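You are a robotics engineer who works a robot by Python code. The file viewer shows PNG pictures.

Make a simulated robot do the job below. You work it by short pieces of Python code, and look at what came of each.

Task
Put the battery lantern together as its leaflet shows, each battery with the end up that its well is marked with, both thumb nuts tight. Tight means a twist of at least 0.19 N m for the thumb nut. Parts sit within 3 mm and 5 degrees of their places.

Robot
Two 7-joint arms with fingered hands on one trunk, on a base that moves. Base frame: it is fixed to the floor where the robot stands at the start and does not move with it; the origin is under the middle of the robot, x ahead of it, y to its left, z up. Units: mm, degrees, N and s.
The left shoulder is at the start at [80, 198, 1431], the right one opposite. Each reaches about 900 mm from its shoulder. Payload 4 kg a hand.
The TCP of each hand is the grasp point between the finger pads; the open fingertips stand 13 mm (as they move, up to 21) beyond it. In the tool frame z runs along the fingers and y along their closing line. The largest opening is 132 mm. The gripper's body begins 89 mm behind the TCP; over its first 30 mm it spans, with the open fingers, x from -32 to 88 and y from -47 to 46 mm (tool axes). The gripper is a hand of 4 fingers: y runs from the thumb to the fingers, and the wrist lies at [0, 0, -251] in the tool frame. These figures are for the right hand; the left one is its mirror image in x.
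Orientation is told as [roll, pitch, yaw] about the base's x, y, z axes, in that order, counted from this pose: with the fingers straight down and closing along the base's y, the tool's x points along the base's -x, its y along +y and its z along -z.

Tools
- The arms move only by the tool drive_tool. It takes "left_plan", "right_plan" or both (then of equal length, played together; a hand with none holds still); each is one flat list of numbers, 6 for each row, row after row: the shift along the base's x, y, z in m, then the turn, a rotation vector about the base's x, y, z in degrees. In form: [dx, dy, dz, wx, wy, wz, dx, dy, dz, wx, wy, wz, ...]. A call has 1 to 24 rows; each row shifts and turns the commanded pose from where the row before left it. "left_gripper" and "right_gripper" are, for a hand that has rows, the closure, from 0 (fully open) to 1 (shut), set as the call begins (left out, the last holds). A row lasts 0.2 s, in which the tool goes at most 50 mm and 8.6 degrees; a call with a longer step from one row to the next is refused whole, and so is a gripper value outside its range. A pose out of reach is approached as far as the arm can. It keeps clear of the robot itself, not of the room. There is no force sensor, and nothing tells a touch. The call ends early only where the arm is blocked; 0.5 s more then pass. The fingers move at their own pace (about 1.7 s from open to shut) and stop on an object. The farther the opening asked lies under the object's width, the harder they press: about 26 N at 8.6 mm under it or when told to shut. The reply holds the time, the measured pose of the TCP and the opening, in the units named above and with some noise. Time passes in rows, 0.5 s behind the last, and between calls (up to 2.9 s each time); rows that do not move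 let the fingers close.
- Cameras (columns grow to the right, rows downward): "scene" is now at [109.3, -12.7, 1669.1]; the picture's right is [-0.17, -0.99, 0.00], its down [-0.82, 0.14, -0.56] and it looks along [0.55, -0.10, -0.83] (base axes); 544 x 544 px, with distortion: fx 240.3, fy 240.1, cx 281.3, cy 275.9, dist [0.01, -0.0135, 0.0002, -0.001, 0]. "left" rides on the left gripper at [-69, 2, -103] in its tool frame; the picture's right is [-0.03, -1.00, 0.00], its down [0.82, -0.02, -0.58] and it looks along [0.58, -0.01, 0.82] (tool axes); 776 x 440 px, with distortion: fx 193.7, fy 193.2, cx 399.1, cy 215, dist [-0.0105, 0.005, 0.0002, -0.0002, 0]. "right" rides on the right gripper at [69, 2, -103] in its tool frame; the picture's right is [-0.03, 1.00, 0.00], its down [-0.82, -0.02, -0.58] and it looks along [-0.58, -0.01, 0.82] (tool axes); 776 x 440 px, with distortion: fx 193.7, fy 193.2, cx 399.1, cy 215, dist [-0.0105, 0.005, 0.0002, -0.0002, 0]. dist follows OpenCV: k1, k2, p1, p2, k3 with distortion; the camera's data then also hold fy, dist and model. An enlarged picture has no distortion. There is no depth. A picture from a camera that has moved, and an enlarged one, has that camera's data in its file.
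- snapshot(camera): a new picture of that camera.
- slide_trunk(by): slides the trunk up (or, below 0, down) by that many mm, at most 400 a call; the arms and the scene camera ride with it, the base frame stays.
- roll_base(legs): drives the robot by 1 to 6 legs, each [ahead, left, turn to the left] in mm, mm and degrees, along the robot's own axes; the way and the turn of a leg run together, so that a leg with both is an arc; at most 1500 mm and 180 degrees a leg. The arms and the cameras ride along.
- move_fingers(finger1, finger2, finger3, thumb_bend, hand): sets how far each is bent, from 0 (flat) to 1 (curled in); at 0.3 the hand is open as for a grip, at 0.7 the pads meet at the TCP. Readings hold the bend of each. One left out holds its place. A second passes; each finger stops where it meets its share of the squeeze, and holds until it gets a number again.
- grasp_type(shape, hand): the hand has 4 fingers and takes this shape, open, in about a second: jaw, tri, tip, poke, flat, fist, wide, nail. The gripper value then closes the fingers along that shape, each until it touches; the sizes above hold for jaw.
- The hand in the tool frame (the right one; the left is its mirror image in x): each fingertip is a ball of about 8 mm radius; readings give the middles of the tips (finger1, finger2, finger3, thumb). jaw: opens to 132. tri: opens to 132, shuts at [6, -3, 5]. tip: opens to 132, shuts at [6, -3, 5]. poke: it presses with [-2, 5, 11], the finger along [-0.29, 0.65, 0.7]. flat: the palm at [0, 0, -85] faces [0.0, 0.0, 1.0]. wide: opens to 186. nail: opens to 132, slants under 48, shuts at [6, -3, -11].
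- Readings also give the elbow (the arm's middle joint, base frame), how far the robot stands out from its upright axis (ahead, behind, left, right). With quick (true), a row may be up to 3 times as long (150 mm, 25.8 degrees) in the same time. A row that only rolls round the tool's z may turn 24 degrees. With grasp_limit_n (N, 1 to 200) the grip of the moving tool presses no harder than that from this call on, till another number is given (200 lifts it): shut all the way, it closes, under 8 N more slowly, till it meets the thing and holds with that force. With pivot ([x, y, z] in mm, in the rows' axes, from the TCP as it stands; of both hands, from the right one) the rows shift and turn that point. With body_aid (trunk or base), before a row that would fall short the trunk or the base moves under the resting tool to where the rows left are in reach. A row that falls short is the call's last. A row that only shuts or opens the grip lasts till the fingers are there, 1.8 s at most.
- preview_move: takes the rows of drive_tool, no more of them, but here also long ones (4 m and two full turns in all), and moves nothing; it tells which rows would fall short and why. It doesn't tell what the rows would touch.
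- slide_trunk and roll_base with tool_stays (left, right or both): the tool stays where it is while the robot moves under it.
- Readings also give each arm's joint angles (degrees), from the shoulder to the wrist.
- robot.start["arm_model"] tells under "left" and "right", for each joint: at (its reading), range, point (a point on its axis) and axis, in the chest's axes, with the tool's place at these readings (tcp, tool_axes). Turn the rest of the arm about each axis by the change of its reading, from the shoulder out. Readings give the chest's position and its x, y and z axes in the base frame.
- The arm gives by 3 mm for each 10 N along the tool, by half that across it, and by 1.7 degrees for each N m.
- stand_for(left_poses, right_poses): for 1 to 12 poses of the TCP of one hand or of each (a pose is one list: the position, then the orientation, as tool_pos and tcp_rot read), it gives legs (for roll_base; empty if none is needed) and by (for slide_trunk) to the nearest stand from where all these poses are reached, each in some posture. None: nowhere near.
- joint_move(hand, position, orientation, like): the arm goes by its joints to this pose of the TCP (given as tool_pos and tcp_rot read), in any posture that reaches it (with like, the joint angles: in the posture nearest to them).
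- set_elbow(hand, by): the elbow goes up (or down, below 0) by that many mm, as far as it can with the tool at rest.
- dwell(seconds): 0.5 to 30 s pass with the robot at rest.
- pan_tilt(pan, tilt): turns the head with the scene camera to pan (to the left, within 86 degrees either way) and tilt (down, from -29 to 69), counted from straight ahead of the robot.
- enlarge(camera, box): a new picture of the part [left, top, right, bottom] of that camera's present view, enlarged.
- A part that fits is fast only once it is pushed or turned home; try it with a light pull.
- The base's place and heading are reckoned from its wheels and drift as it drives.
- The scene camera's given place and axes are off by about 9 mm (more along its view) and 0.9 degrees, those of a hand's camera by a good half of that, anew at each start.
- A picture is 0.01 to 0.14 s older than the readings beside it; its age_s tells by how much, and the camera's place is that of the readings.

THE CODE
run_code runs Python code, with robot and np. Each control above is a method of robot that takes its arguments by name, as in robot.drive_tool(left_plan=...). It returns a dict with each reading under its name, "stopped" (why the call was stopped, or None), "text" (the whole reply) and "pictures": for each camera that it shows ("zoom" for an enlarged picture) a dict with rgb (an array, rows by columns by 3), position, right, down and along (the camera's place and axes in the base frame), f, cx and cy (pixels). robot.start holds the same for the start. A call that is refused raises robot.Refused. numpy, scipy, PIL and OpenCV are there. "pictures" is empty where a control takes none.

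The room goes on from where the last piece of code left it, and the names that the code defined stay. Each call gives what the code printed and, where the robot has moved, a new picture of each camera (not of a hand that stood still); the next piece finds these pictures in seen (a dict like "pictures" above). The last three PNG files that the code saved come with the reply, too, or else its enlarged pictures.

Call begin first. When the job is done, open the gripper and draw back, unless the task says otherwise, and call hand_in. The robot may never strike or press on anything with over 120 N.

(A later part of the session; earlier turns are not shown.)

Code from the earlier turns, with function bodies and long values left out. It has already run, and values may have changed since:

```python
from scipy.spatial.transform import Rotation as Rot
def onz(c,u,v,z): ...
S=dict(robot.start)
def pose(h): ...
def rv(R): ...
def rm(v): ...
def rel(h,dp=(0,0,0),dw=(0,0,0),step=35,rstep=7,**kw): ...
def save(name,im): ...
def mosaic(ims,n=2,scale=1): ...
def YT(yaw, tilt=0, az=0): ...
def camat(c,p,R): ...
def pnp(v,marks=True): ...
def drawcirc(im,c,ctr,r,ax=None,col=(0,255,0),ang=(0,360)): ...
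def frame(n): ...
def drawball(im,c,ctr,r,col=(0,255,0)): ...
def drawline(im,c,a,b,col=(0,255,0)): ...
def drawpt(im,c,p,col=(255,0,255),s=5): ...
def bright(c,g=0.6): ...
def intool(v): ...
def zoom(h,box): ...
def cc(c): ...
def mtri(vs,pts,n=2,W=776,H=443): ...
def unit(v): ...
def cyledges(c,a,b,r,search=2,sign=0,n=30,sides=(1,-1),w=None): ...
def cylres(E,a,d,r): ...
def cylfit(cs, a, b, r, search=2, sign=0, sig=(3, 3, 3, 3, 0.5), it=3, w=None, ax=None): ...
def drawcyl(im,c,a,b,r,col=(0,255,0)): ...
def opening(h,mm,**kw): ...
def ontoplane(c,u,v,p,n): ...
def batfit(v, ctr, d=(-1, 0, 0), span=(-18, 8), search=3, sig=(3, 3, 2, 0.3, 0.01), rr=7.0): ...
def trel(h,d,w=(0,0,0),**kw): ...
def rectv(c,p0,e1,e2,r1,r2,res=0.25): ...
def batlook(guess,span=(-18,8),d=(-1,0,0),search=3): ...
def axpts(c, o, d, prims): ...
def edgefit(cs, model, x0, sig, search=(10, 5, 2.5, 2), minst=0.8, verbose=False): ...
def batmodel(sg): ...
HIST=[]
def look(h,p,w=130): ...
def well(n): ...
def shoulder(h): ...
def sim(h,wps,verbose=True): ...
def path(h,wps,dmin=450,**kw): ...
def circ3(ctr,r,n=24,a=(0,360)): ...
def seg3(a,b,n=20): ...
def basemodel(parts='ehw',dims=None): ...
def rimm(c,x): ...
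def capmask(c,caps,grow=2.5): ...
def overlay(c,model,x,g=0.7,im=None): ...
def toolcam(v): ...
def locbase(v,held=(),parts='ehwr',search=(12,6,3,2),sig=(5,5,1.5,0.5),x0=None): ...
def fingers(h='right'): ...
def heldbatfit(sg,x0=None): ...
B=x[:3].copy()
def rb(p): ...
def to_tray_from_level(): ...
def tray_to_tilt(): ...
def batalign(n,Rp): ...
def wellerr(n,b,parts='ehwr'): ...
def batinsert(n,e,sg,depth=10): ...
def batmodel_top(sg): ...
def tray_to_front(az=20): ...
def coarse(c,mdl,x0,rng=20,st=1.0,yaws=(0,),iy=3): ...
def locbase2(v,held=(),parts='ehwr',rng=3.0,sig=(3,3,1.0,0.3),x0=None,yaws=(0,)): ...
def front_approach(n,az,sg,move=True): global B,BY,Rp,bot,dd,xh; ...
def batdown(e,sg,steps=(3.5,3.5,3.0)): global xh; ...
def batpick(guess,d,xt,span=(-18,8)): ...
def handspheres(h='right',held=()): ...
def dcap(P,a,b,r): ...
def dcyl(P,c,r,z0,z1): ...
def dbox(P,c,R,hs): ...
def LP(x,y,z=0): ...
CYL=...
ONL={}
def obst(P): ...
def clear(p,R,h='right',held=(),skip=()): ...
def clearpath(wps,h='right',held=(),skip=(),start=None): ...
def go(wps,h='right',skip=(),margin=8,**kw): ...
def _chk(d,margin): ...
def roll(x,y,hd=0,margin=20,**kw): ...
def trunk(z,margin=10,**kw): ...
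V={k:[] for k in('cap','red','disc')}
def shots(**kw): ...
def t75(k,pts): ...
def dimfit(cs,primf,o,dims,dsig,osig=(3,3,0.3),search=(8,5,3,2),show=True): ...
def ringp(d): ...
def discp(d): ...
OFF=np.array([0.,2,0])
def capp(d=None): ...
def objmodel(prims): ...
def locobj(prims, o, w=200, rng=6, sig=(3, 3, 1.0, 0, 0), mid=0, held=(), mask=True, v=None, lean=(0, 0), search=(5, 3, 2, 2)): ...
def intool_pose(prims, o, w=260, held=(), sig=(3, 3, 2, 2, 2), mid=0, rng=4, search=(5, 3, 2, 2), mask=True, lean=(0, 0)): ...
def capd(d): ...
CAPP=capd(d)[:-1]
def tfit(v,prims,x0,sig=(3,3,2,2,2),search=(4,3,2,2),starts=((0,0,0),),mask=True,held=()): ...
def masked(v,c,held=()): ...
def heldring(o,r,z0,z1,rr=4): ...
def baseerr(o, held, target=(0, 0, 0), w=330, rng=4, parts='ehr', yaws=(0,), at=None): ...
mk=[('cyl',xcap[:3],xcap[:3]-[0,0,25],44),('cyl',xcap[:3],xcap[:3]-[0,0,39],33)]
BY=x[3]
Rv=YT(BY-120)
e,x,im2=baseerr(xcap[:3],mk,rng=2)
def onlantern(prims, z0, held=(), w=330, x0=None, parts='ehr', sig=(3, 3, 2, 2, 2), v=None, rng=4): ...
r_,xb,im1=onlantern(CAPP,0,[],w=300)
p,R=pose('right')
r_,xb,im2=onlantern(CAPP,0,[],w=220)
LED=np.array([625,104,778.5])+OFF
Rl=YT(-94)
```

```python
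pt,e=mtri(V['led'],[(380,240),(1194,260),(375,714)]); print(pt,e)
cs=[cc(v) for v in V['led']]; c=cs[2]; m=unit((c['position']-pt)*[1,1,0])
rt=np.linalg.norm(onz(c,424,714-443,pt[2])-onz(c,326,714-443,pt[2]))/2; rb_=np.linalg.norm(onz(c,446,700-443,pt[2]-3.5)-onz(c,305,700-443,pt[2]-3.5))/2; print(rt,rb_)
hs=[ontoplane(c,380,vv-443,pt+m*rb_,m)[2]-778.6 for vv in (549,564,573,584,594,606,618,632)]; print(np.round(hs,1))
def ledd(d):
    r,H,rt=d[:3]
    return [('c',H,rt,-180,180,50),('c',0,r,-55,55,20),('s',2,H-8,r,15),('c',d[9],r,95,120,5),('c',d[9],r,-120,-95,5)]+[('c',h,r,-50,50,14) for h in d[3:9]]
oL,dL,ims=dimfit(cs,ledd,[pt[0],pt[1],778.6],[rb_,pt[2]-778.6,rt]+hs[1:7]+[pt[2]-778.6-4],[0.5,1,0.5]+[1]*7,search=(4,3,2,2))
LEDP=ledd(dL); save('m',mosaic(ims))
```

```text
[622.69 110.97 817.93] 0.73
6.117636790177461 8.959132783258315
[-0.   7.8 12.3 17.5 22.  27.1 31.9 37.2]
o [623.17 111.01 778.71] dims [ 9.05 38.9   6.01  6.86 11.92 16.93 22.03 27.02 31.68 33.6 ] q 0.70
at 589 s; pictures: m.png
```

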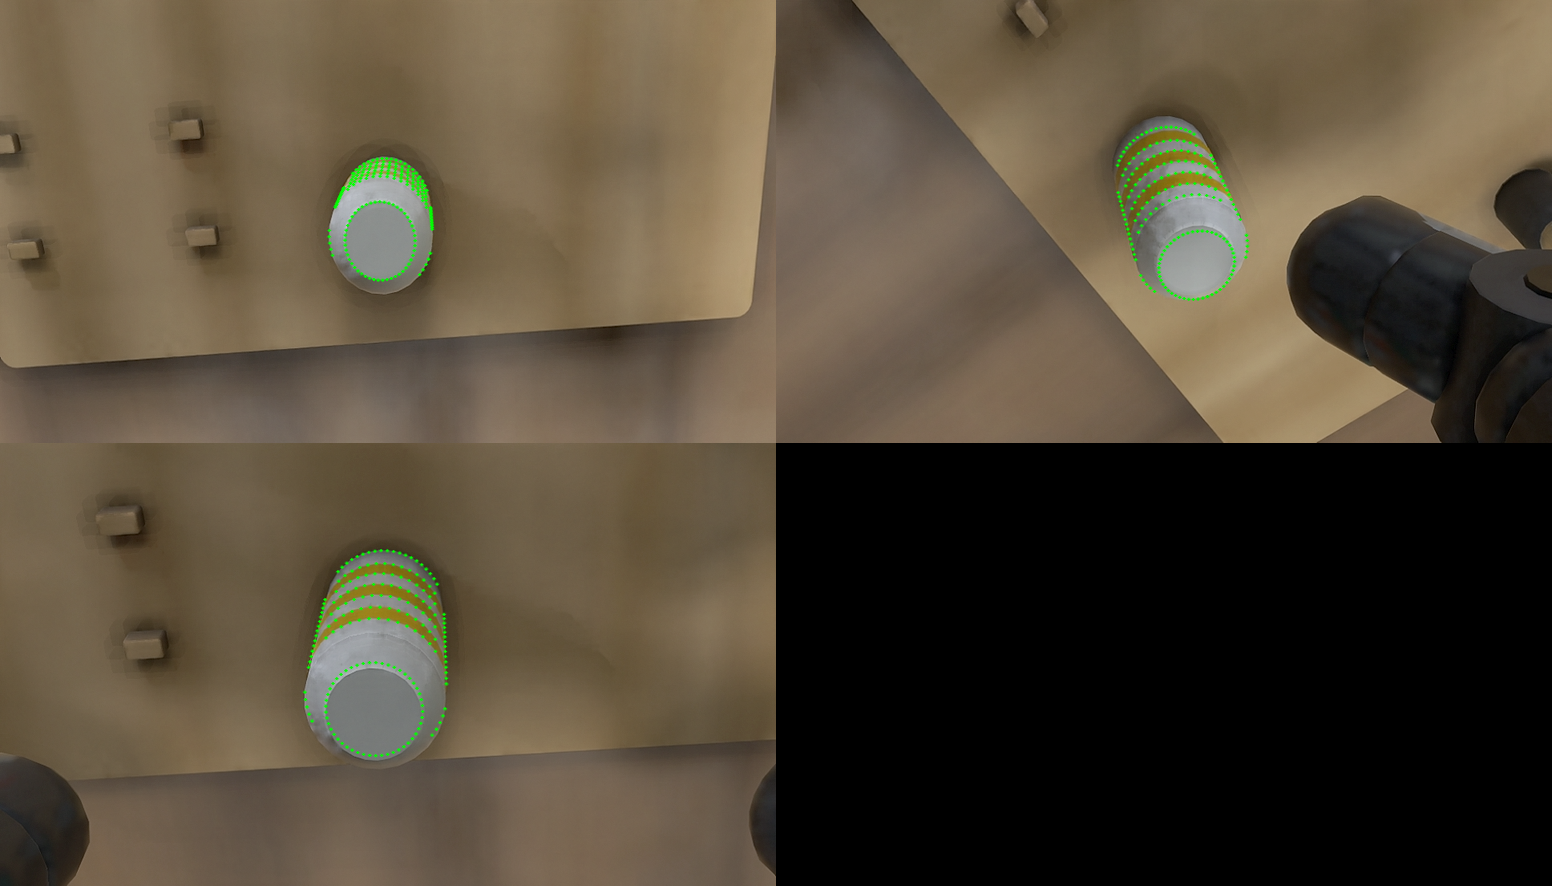

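```python
oL,dL,ims=dimfit(cs,ledd,oL,[9.05,41.2,6.0,7,12,17,22,27,32,37],[0.5,1,0.5]+[1]*7,search=(4,3,2,2),osig=(2,2,0.3))
LEDP=ledd(dL); save('m',mosaic(ims))
OFF=np.array([-1.5,6.5,0])
opening('right',32)
ST=[(0,0,z) for z in(-3,-1.5,0,1.5,3)]
def toolfit(prims,o,w=130,mid=0,sig=(3,3,2,1,1),lean=(0,0),starts=ST,mask=True,held=(),search=(4,3,2,2)):
    p,R=pose('right'); v=look('right',p+R@(np.array(o[:3],float)-[0,0,mid]),w)
    x,q,im,out=tfit(v,prims,np.r_[o[:3],lean],sig=sig,starts=starts,mask=mask,held=held,search=search); print('in tool',x,'q %.2f'%q); return x,q,im
p,R=pose('right'); xt,q,im1=toolfit(LEDP,R.T@(oL-p),mid=20,sig=(3,3,2,0.2,0.2))
trel('right',[xt[0]-18,xt[1],xt[2]-50],step=8)
xt,q,im2=toolfit(LEDP,[18,0,50],mid=20,sig=(3,3,2,0.2,0.2))
save('b',mosaic([im1,im2]))
```

```text
o [623.01 111.04 778.74] dims [ 9.04 41.01  5.94  6.67 11.8  16.79 21.85 26.89 31.68 36.18] q 0.77
open 32.2 tips [[18.1, 24.6, 5.0], [-18.4, 23.7, 4.8], [-17.8, -22.7, 4.3], [18.9, -24.7, 5.0]] [0.6, 0.6, 0.61, 0.6]
in tool [22.84 -5.53 69.52 -0.33 -0.06] q 0.98
in tool [18.25  0.11 50.34 -0.39 -0.07] q 0.92
at 592 s; pictures: scene, right, m.png, b.png
```

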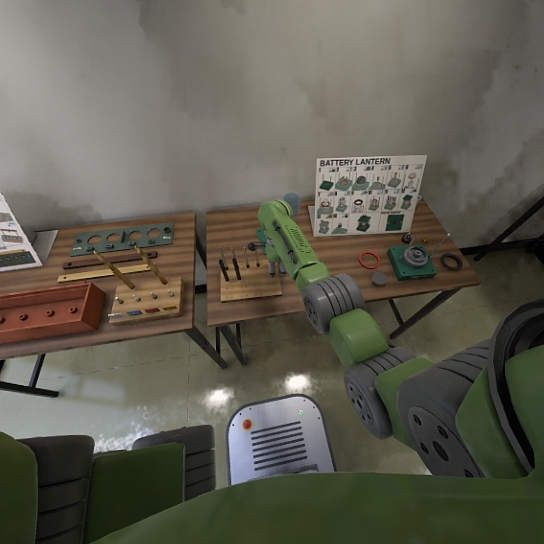

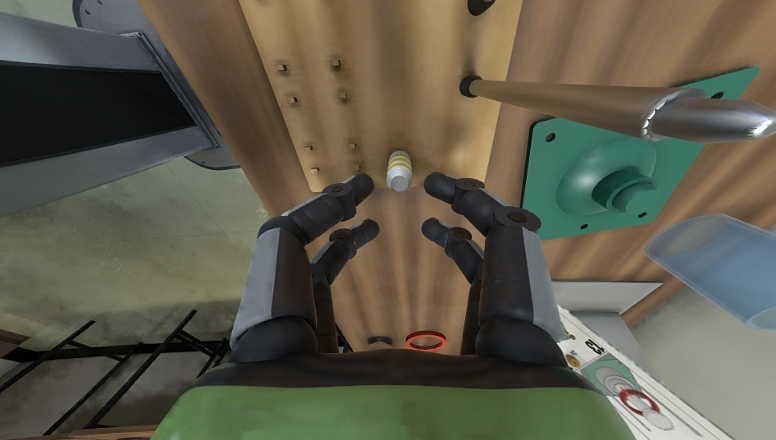

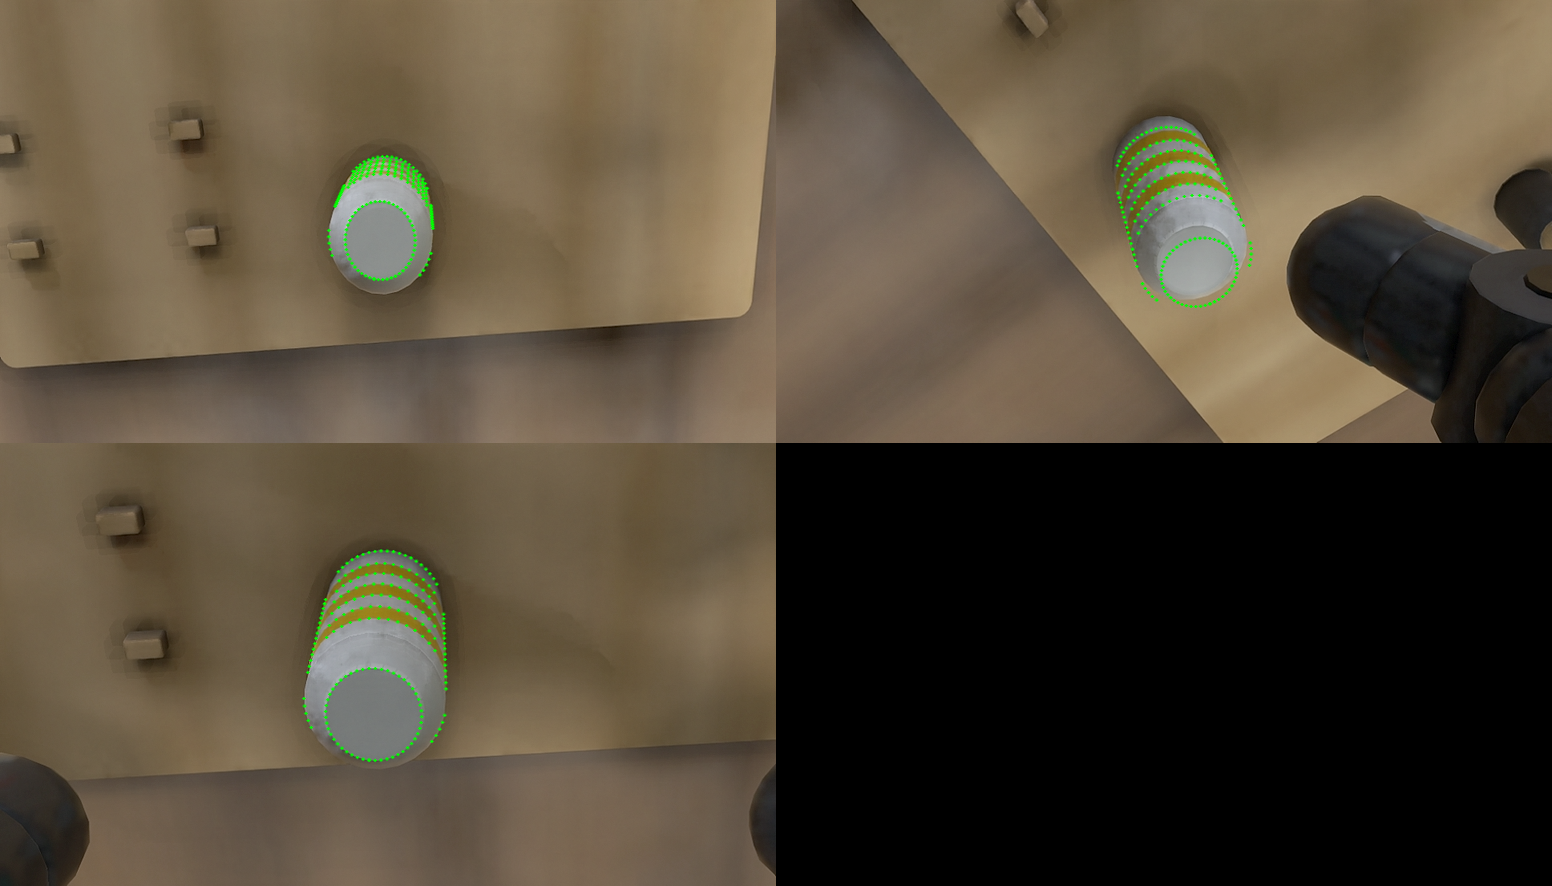

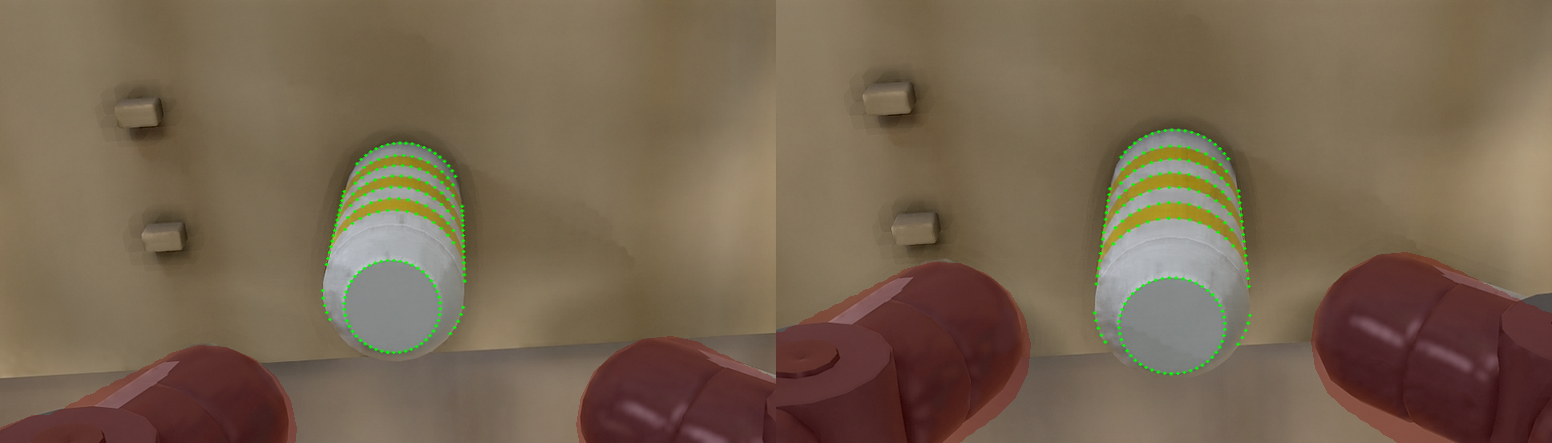

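```python
trel('right',[xt[0]-18.6,xt[1],xt[2]-32],step=6)
xt,q,im1=toolfit(LEDP,[18.6,0,32],mid=20,sig=(3,3,2,0.2,0.2))
if abs(xt[0]-18.6)>0.7: trel('right',[xt[0]-18.6,xt[1]*0.5,0]); xt,q,im1=toolfit(LEDP,[18.6,0,32],mid=20,sig=(3,3,2,0.2,0.2))
opening('right',6,lim=8)
xt,q,im2=toolfit(LEDP,xt,mid=20)
rel('right',[0,0,10],step=3)
xt,q,im3=toolfit(LEDP,xt,mid=20)
rel('right',[0,0,20],step=5)
xt,q,im4=toolfit(LEDP,xt,mid=20,sig=(3,3,2,3,3)); print(S['right_opening'],S['right_fingertips'])
save('m',mosaic([im1,im2,im3,im4])); p,R=pose('right'); z=look('scene',p+R@[18,0,30],45); save('s',bright(z,0.8))
```

```text
in tool [18.26 -0.91 32.11 -0.29 -0.09] q 0.85
open 14.2 tips [[18.1, 14.8, 3.9], [-18.6, 6.9, 1.7], [-18.4, -5.5, 2.2], [18.8, -14.1, 4.3]] [0.66, 0.71, 0.72, 0.65]
in tool [17.75 -0.52 30.68 -0.84  1.51] q 0.68
in tool [17.8  -0.5  30.51 -0.81  1.47] q 0.66
in tool [17.67 -0.53 30.91 -0.93  1.5 ] q 0.66
14.2 [[18.1, 14.8, 3.9], [-18.6, 6.9, 1.7], [-18.4, -5.5, 2.2], [18.8, -14.1, 4.3]]
at 599 s; pictures: scene, right, m.png, s.png
```

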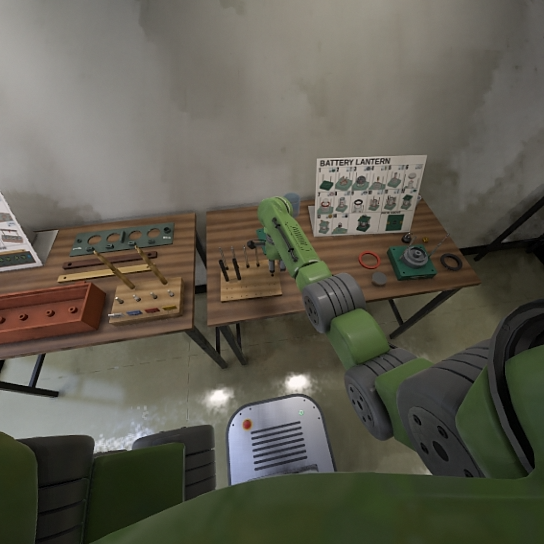

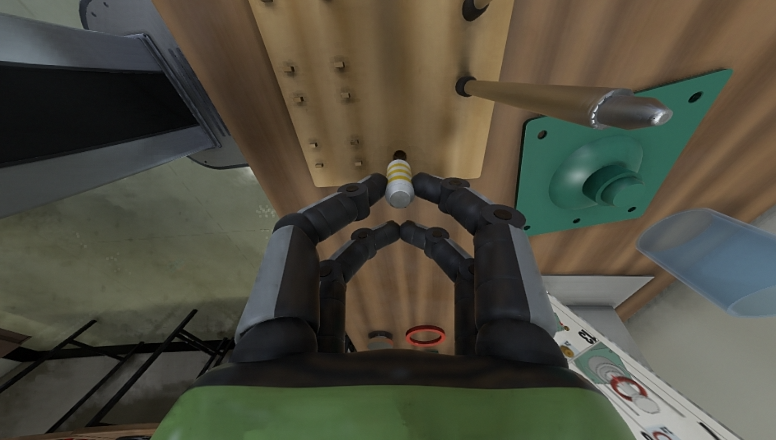

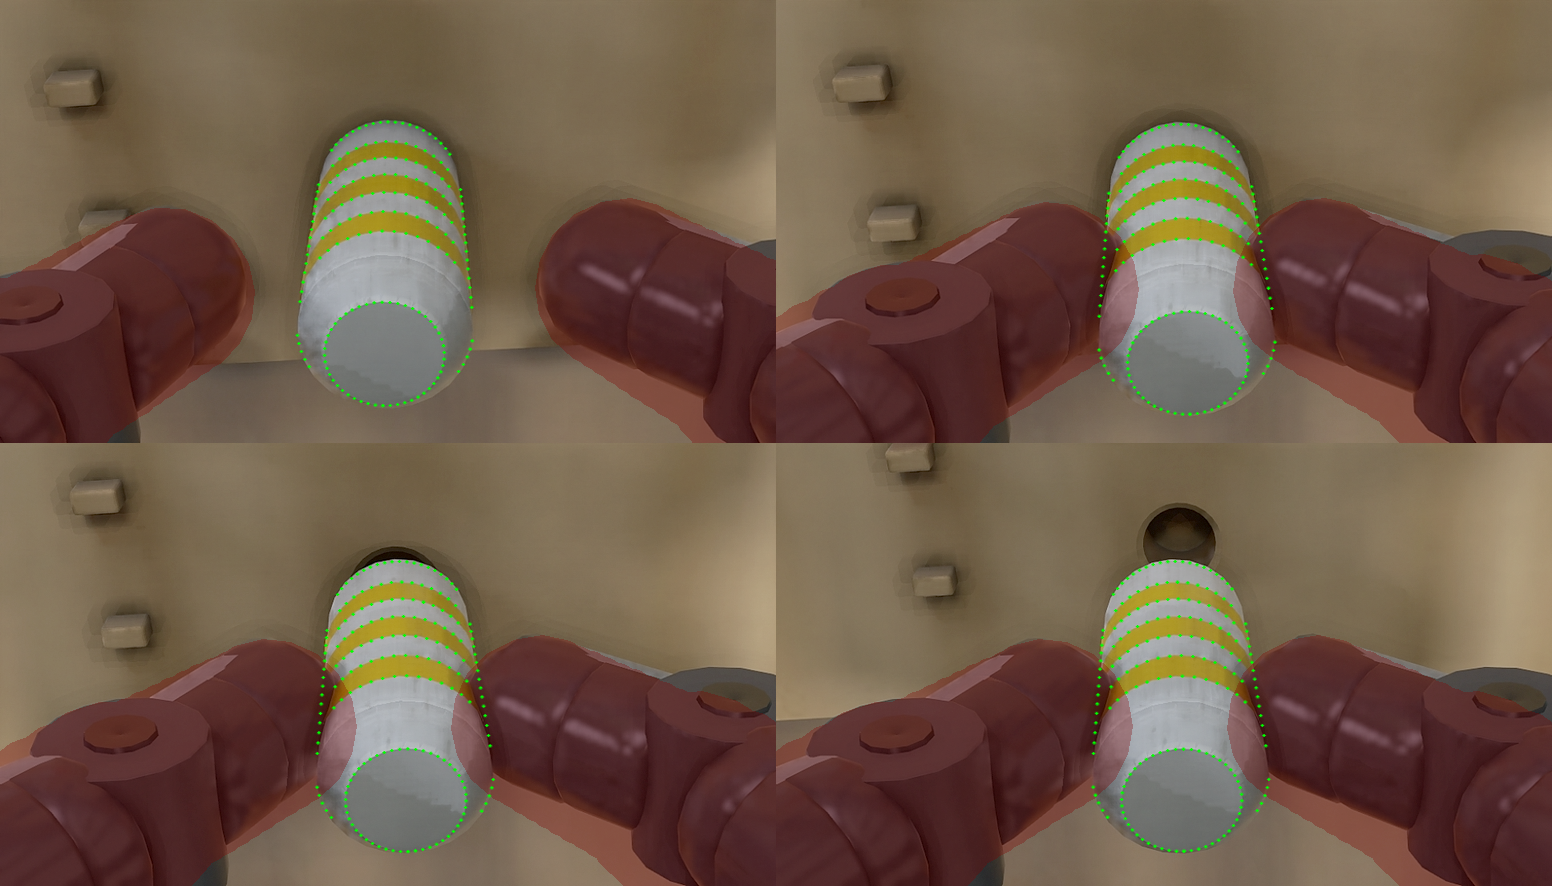

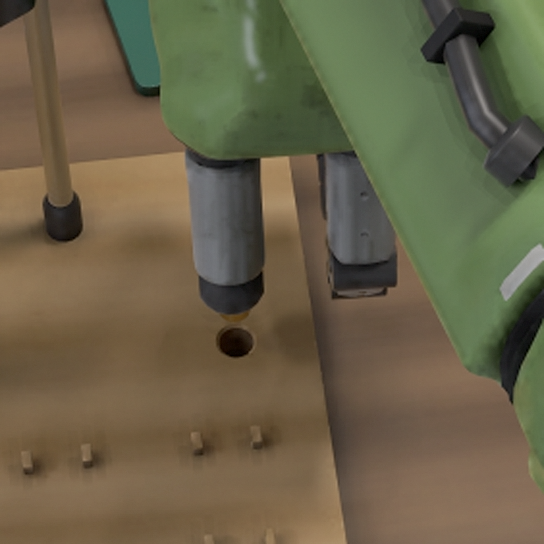

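```python
def axis_t(x): return unit([np.radians(x[3]),np.radians(x[4]),-1])
def upright(R,x): return Rot.align_vectors([[0,0,1]],[R@axis_t(x)])[0].as_matrix()@R
CYL.pop('led'); xled=xt.copy()
HELD=[(xled[:3]+[0,0,10],xled[:3]-[0,0,30],9)]; mk=[('cyl',xled[:3],xled[:3]+41*axis_t(xled),9.2)]
p,R=pose('right'); go([(p+[0,-10,60],R),([590,-100,1000],R)])
roll(50,-140)
Rv=upright(YT(BY-100),xled)
go([(B+[0,0,205]-Rv@[18,0,0],Rv)])
e,x,im1=baseerr(xled[:3],mk,rng=14,yaws=(-1,0,1),w=240); B[:2]=x[:2]; BY=x[3]
go([(B+[0,0,44+30]-Rv@xled[:3],Rv)],margin=5,step=15)
xled,q,im2=toolfit(LEDP,xled,mid=20,sig=(3,3,2,3,3))
def caperr(o,held,z,w=260):
    v=look('right',B+[0,0,25],w); c=masked(v,toolcam(v),held); m2=objmodel(CAPP); out=[]
    for dz in(-1.5,0,1.5): out.append(edgefit([c],m2,coarse(c,m2,np.r_[B+[0,0,dz+0.5],0,0],3,0.4),(3,3,2,0.1,0.1),search=(4,3,2,2)))
    x,q=max(out,key=lambda t:t[1]); p,R=v['tool']; e=x[:3]+[0,0,z]-(p+R@np.array(o[:3])); print('cap',x[:3],'q %.2f'%q,'err',e); return e,x,overlay(c,m2,x)
e,x,im3=caperr(xled,mk,43.5)
z=look('scene',B+[0,0,60],60)
save('m',mosaic([im1,im2,im3,bright(z,0.8)[50:493]]))
```

```text
clear [(18.9, 'tray'), (36.1, 'table'), (37.3, 'p1'), (48.7, 'p2')]
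right pos [592.4, -101.3, 1002.2] rot [0.0, -0.1, -94.0] open 14.2 q [10.9, 6.1, 86.1, 17.4, 54.7, -141.2, 49.5] t 602.7 stopped None
right [(15.6, 'rod+1'), (78.2, 'rod-1'), (113.1, 'capring'), (130.8, 'cap')]
Traceback (most recent call last):
  File "code99", line 7, in <module>
    roll(50,-140)
    ~~~~^^^^^^^^^
  File "code83", line 62, in roll
    if not kw: _chk(np.array([x,y,0])-chest()[0]*[1,1,0],margin)
               ~~~~^^^^^^^^^^^^^^^^^^^^^^^^^^^^^^^^^^^^^^^^^^^^^
  File "code83", line 60, in _chk
    if c[0][0]<margin: print(h,c); raise Exception('too close')
                                   ^^^^^^^^^^^^^^^^^^^^^^^^^^^^
Exception: too close
at 603 s; pictures: scene, right
```

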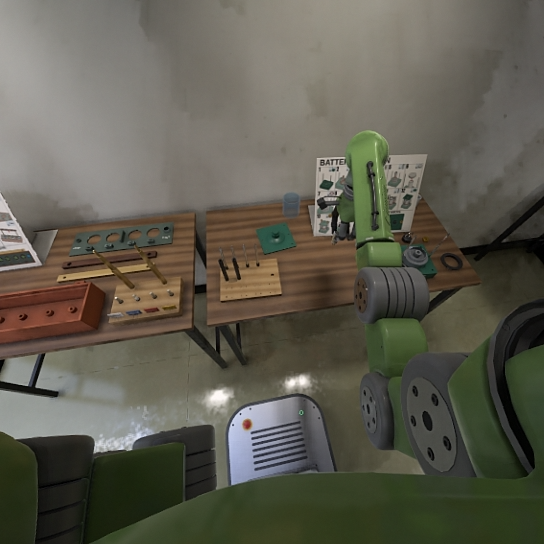

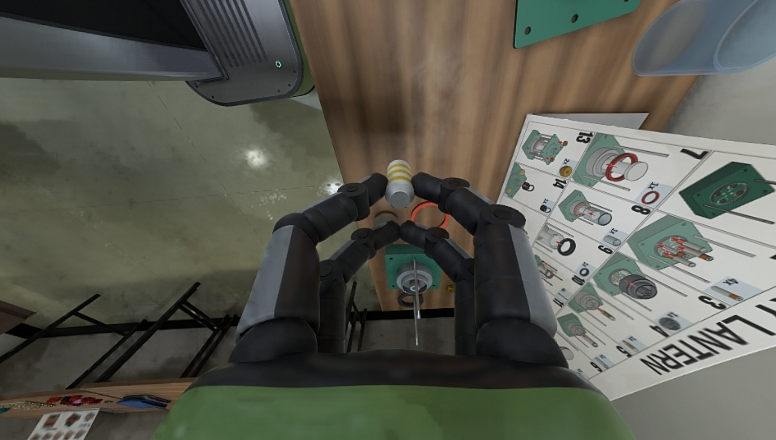

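```python
trunk(1345)
roll(50,-140)
Rv=upright(YT(BY-100),xled)
go([(B+[0,0,215]-Rv@[18,0,0],Rv)])
e,x,im1=baseerr(xled[:3],mk,rng=14,yaws=(-1,0,1),w=240); B[:2]=x[:2]; BY=x[3]
go([(B+[0,0,44+30]-Rv@xled[:3],Rv)],margin=5,step=15)
xled,q,im2=toolfit(LEDP,xled,mid=20,sig=(3,3,2,3,3))
def caperr(o,held,z,w=260):
    v=look('right',B+[0,0,25],w); c=masked(v,toolcam(v),held); m2=objmodel(CAPP); out=[]
    for dz in(-1.5,0,1.5): out.append(edgefit([c],m2,coarse(c,m2,np.r_[B+[0,0,dz+0.5],0,0],3,0.4),(3,3,2,0.1,0.1),search=(4,3,2,2)))
    x,q=max(out,key=lambda t:t[1]); p,R=v['tool']; e=x[:3]+[0,0,z]-(p+R@np.array(o[:3])); print('cap',x[:3],'q %.2f'%q,'err',e); return e,x,overlay(c,m2,x)
e,x,im3=caperr(xled,mk,43.5)
z=look('scene',B+[0,0,60],60)
save('m',mosaic([im1,im2,im3,bright(z,0.8)[50:493]]))
```

```text
chest [30.5, 173.2, 1343.5] None
robot [46.7, -145.6, 1.6] [47.4, -138.0, 1344.0] None
clear [(48.7, 'rod+1'), (53.9, 'rod-1'), (121.6, 'capring'), (139.6, 'cap')]
right pos [593.4, -454.3, 1010.7] rot [1.4, -0.7, -103.8] open 12.7 q [15.7, -0.5, 87.2, 21.4, 50.2, -135.7, 50.4] t 607.5 stopped None
base [ 595.22 -431.73  795.21   -4.02] q 0.76 err [  -2.52    5.83 -184.37]
clear [(9.1, 'rod-1'), (11.5, 'capring'), (29.5, 'cap'), (45.3, 'rod+1')]
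right pos [591.5, -450.1, 901.1] rot [1.7, -1.2, -103.9] open 12.7 q [14.8, -4.2, 73.2, 28.4, 38.4, -117.6, 40.1] t 609.7 stopped None
in tool [17.33  1.09 30.95 -0.93 -1.42] q 0.62
cap [ 596.33 -433.48  796.61] q 0.67 err [ -1.12   0.92 -29.73]
at 610 s; pictures: scene, right, left, m.png
```

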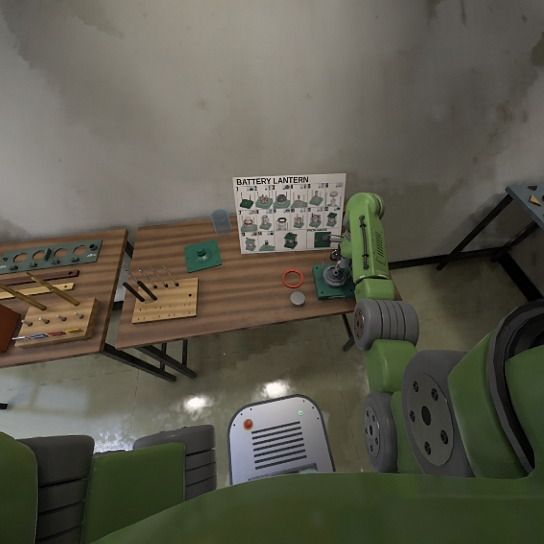

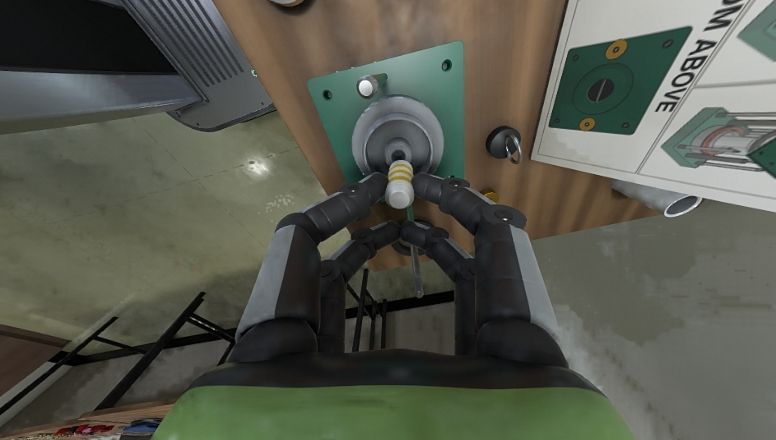

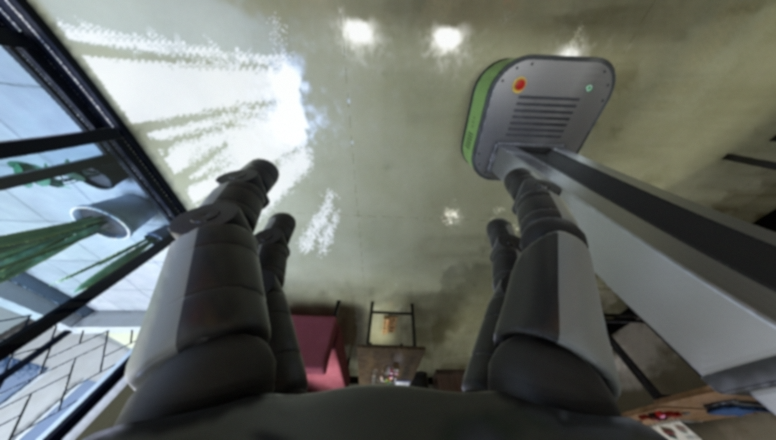

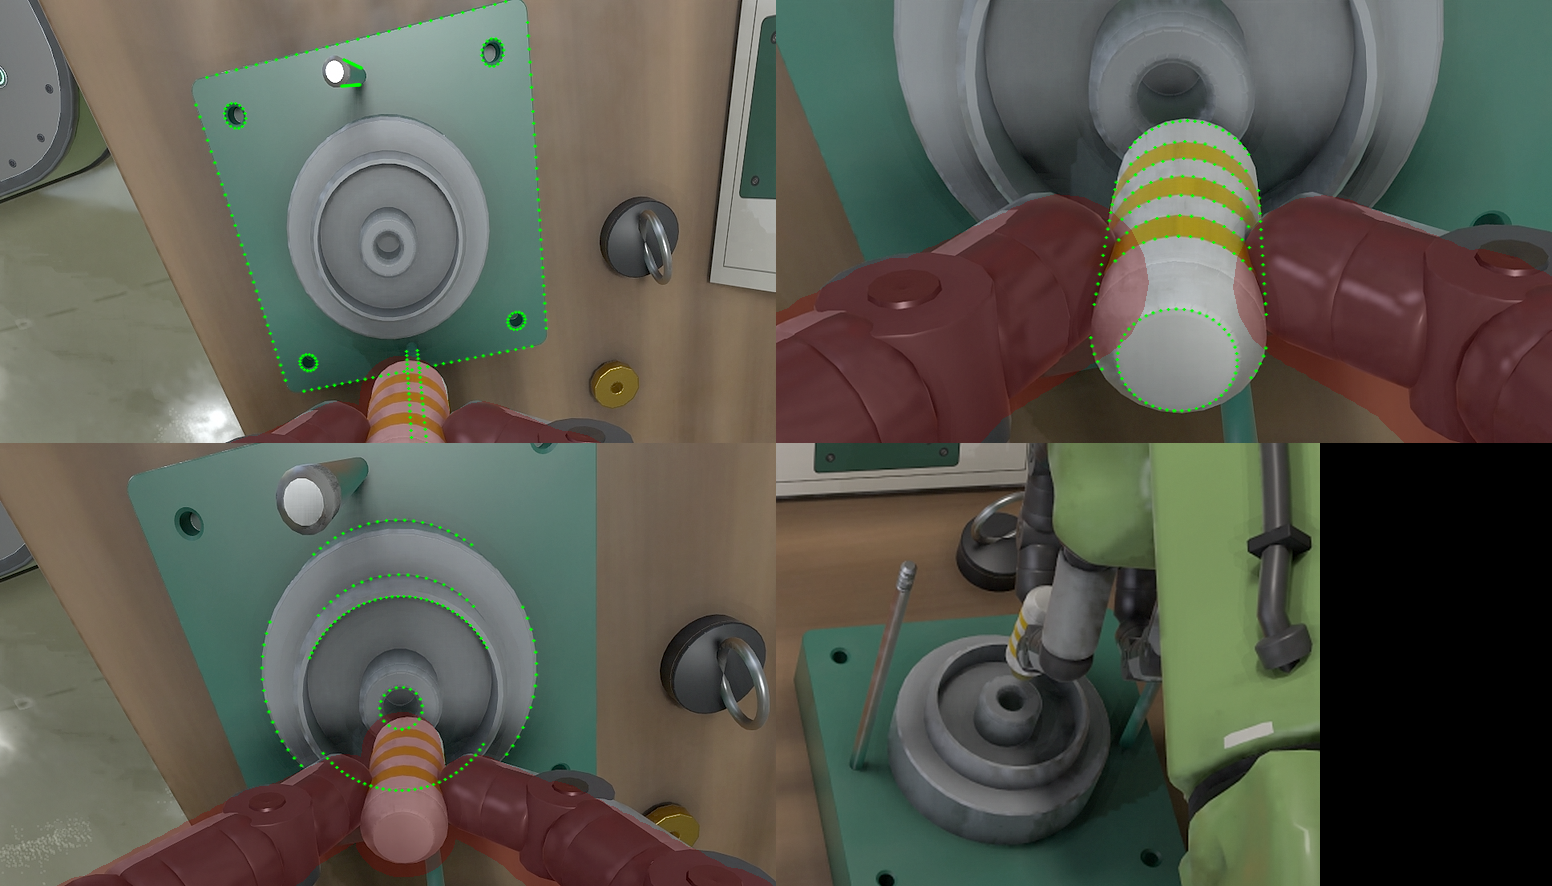

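```python
def realign(xo,Rnom=None):
    # turn the hand about the held part's origin so that the part is upright
    p,R=pose('right'); R2=upright(R,xo); w=rv(R2@R.T); o=p+R@xo[:3]
    if np.linalg.norm(w)>0.4: rel('right',(R-R2)@xo[:3],w)
realign(xled)
for h in (19,13):
    xled,q,im1=toolfit(LEDP,xled,mid=20,sig=(3,3,2,3,3),lean=xled[3:]); mk=[('cyl',xled[:3],xled[:3]+41*axis_t(xled),9.2)]
    e,x,im2=caperr(xled,mk,43.5); print('lean',pose('right')[1]@axis_t(xled)*57.3)
    rel('right',[e[0],e[1],0]); rel('right',[0,0,e[2]+h],step=4)
xled,q,im1=toolfit(LEDP,xled,mid=20,sig=(3,3,2,3,3),lean=xled[3:])
e,x,im2=caperr(xled,mk,43.5)
z=look('scene',B+[0,0,50],45)
save('m',mosaic([im1,im2,bright(z,0.8)[50:493]]))
```

```text
in tool [17.42  1.11 30.58 -0.8  -1.46] q 0.61
cap [ 597.4  -431.42  796.9 ] q 0.68 err [ -1.58   1.25 -28.82]
lean [-0.01 -0.21 57.3 ]
in tool [17.41  1.04 30.64 -0.83 -1.2 ] q 0.60
cap [ 595.39 -432.81  796.66] q 0.59 err [  0.58  -0.75 -20.9 ]
lean [ 0.24 -0.3  57.3 ]
in tool [17.66  0.67 30.64 -1.42 -0.42] q 0.64
cap [ 595.94 -433.45  796.85] q 0.58 err [ -0.51   0.16 -12.22]
at 613 s; pictures: scene, right, m.png
```

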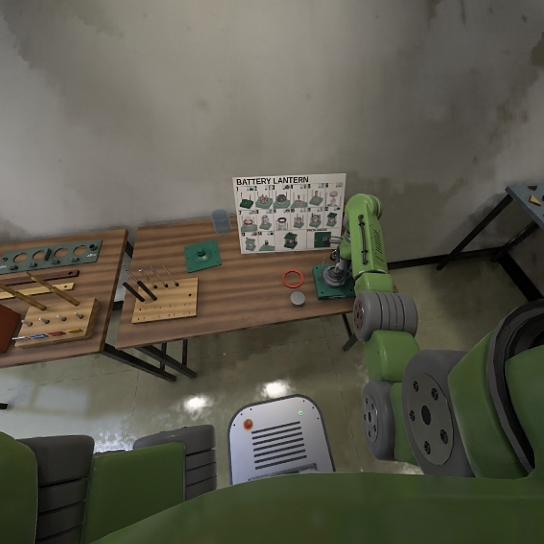

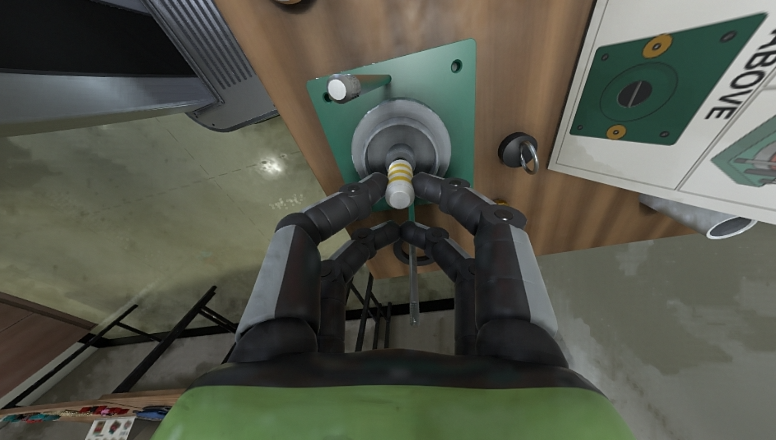

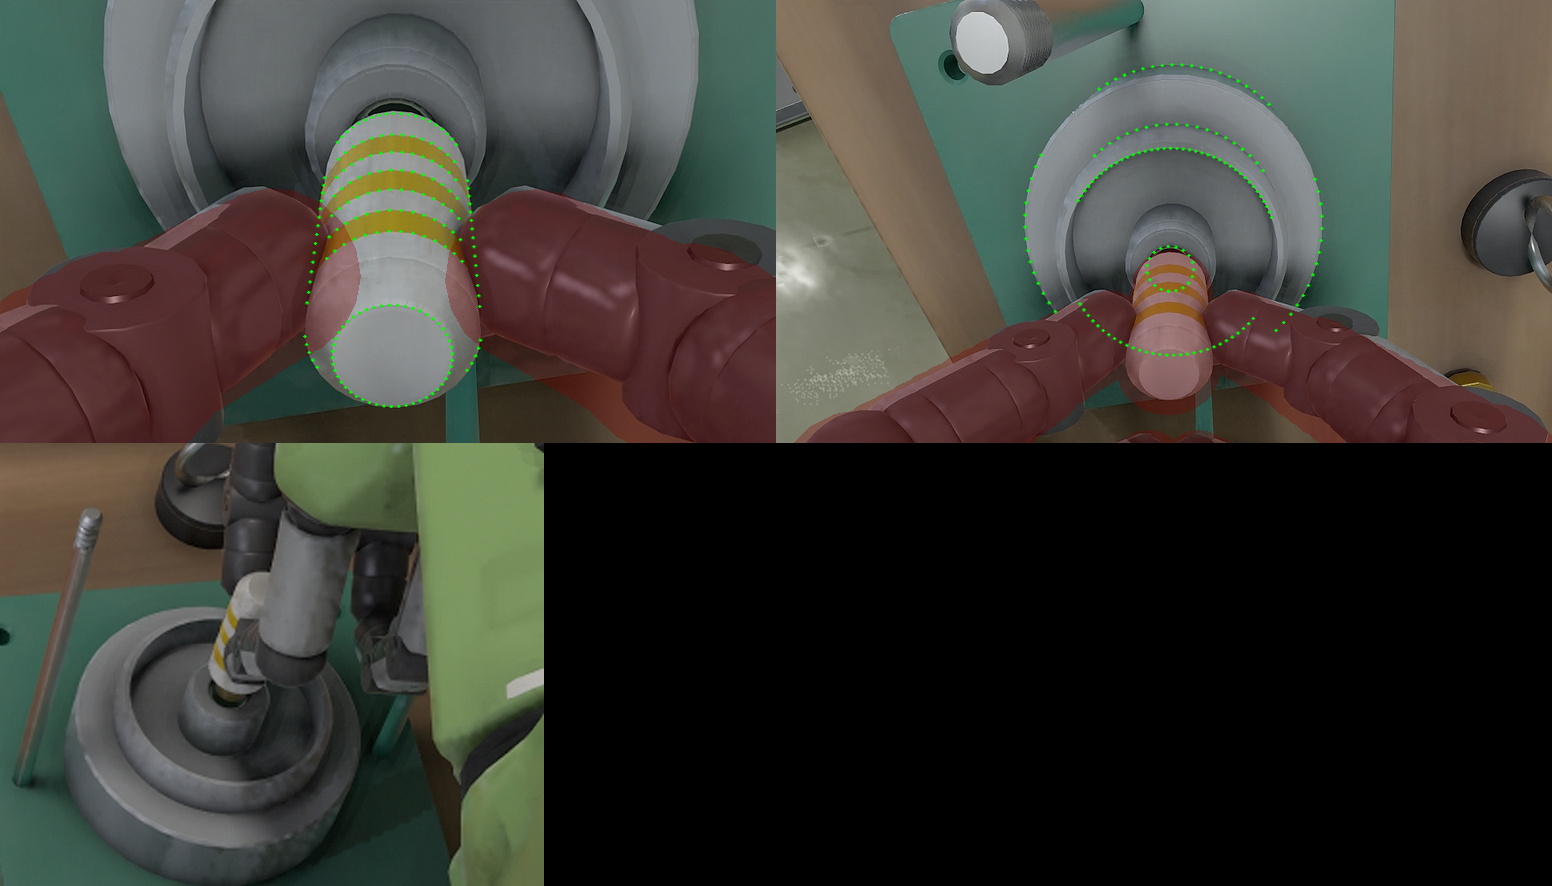

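```python
rel('right',[e[0]*0.7,e[1]*0.7,-4],step=2)
for k in range(3):
    xled,q,im1=toolfit(LEDP,xled,mid=20,sig=(3,3,2,3,3),lean=xled[3:])
    e,x,im2=caperr(xled,mk,43.5); print('lean',pose('right')[1]@axis_t(xled)*57.3)
    if e[2]>-1.0 or xled[2]<28: break
    rel('right',[0,0,-min(4.5,-e[2]+1)],step=2)
xled,q,im1=toolfit(LEDP,xled,mid=20,sig=(3,3,2,3,3),lean=xled[3:])
e,x,im2=caperr(xled,mk,43.5)
z=look('scene',B+[0,0,50],45)
save('m',mosaic([im1,im2,bright(z,0.8)[50:493]]))
```

```text
in tool [17.47  0.78 30.26 -1.08 -0.33] q 0.64
cap [ 595.03 -432.74  796.21] q 0.56 err [ -0.35  -0.1  -10.03]
lean [ 1.02 -0.74 57.29]
in tool [17.38  1.02 29.25 -0.46 -0.68] q 0.62
cap [ 595.8  -433.19  796.67] q 0.56 err [-0.25 -0.35 -7.42]
lean [ 0.71 -0.13 57.3 ]
in tool [17.55  0.38 28.86 -1.24  2.73] q 0.65
cap [ 594.93 -432.65  797.02] q 0.54 err [-0.81  0.05 -6.09]
lean [ 3.52 -1.72 57.17]
in tool [17.29  0.22 27.98 -0.98  2.13] q 0.65
cap [ 595.7  -432.7   797.53] q 0.54 err [-0.75 -0.1  -2.27]
at 618 s; pictures: scene, right, m.png
```

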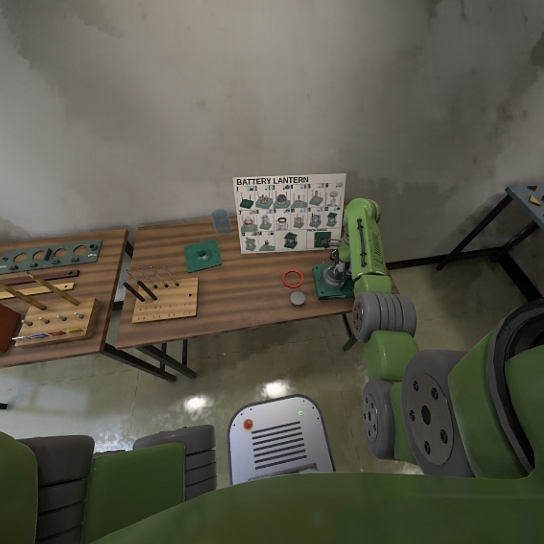

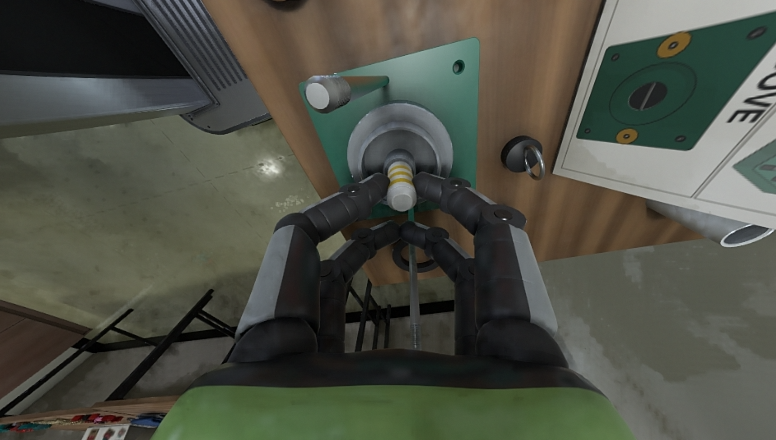

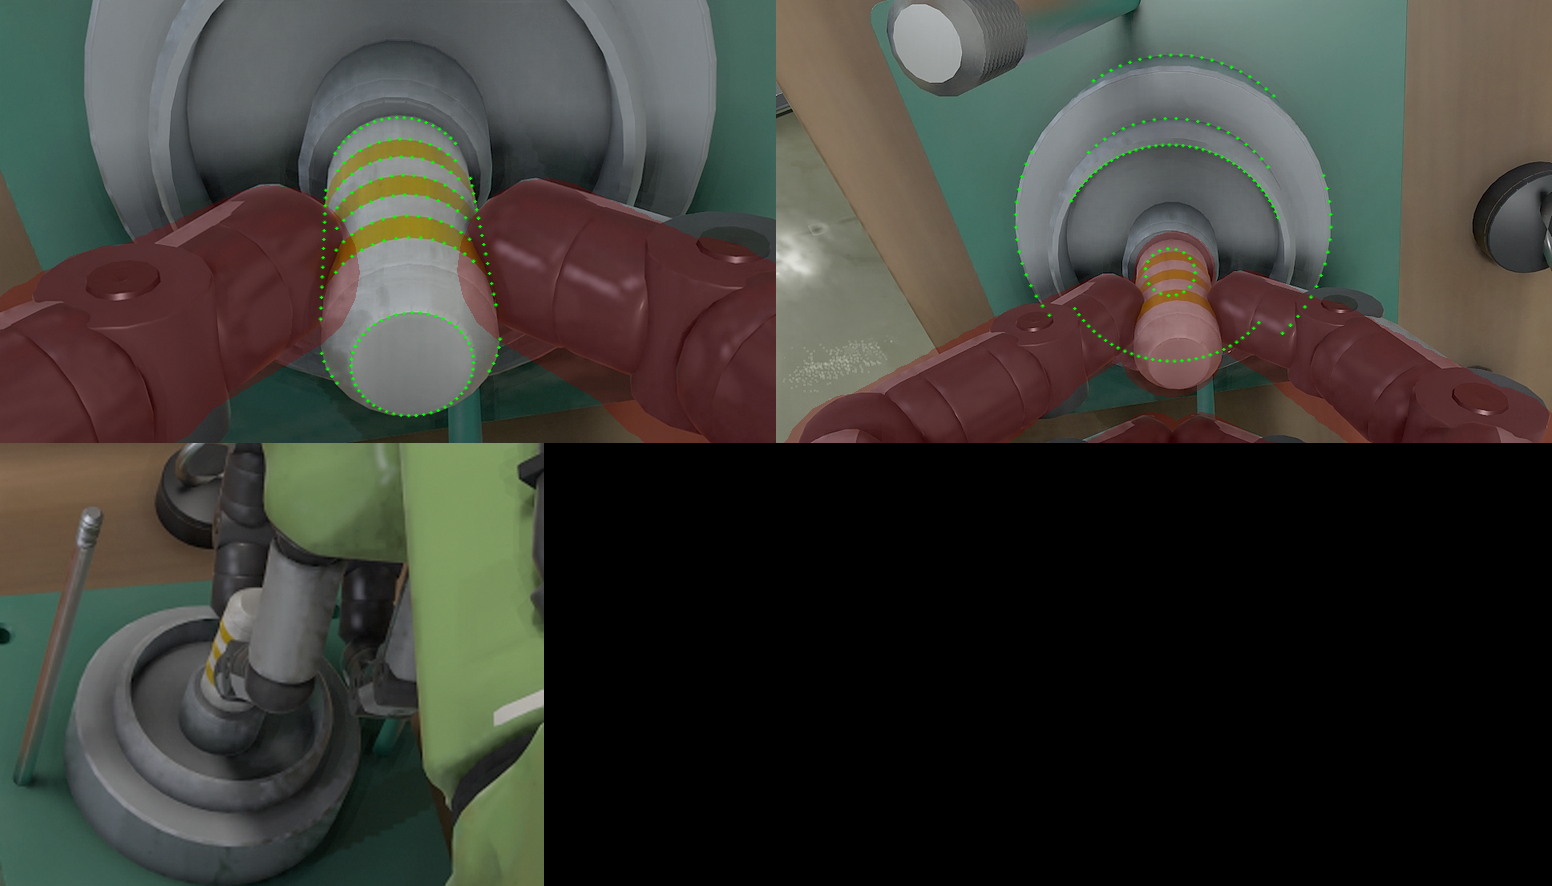

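```python
rel('right',[-1.4,0.7,-3],step=1.5)
xled,q,im1=toolfit(LEDP,xled,mid=20,sig=(3,3,2,3,3),lean=xled[3:])
e,x,im2=caperr(xled,mk,43.5); print('lean',pose('right')[1]@axis_t(xled)*57.3)
rel('right',[0,0,-2],step=1.5)
xled,q,im1=toolfit(LEDP,xled,mid=20,sig=(3,3,2,3,3),lean=xled[3:])
e,x,im2=caperr(xled,mk,43.5); print('lean',pose('right')[1]@axis_t(xled)*57.3)
rel('right',[0,0,1.5])
opening('right',32); HELD=[]
rel('right',[0,0,30],step=8)
r_,xb,im3=onlantern(LEDP,44,[('cyl',[18,0,100],[18,0,55],44)],w=260)
r_,xb,im4=onlantern(CAPP,0,[('cyl',[18,0,100],[18,0,55],44)],v=HIST[-1])
save('m',mosaic([im1,im2,im3,im4]))
```

```text
in tool [16.94  0.81 27.41 -0.14 -0.67] q 0.65
cap [ 595.8  -433.16  796.79] q 0.55 err [-0.08 -0.38 -1.9 ]
lean [ 0.26  0.1  57.3 ]
in tool [16.76  1.03 27.11 -0.1  -0.8 ] q 0.65
cap [ 596.16 -433.6   797.14] q 0.55 err [-0.11 -0.4  -1.75]
lean [ 0.14  0.17 57.3 ]
open 30.7 tips [[18.0, 24.0, 5.6], [-18.4, 23.8, 5.1], [-18.9, -24.0, 4.9], [19.4, -23.6, 5.2]] [0.6, 0.6, 0.6, 0.61]
base [ 595.53 -434.36  797.34   -3.69] q 0.38 | part on base [ 0.11  0.42 45.89] lean [ 0.09 -0.06] q 0.96
base [ 595.53 -434.36  797.34   -3.69] q 0.38 | part on base [0.07 0.13 0.93] lean [-0.04  0.02] q 0.72
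at 624 s; pictures: scene, right, m.png
```

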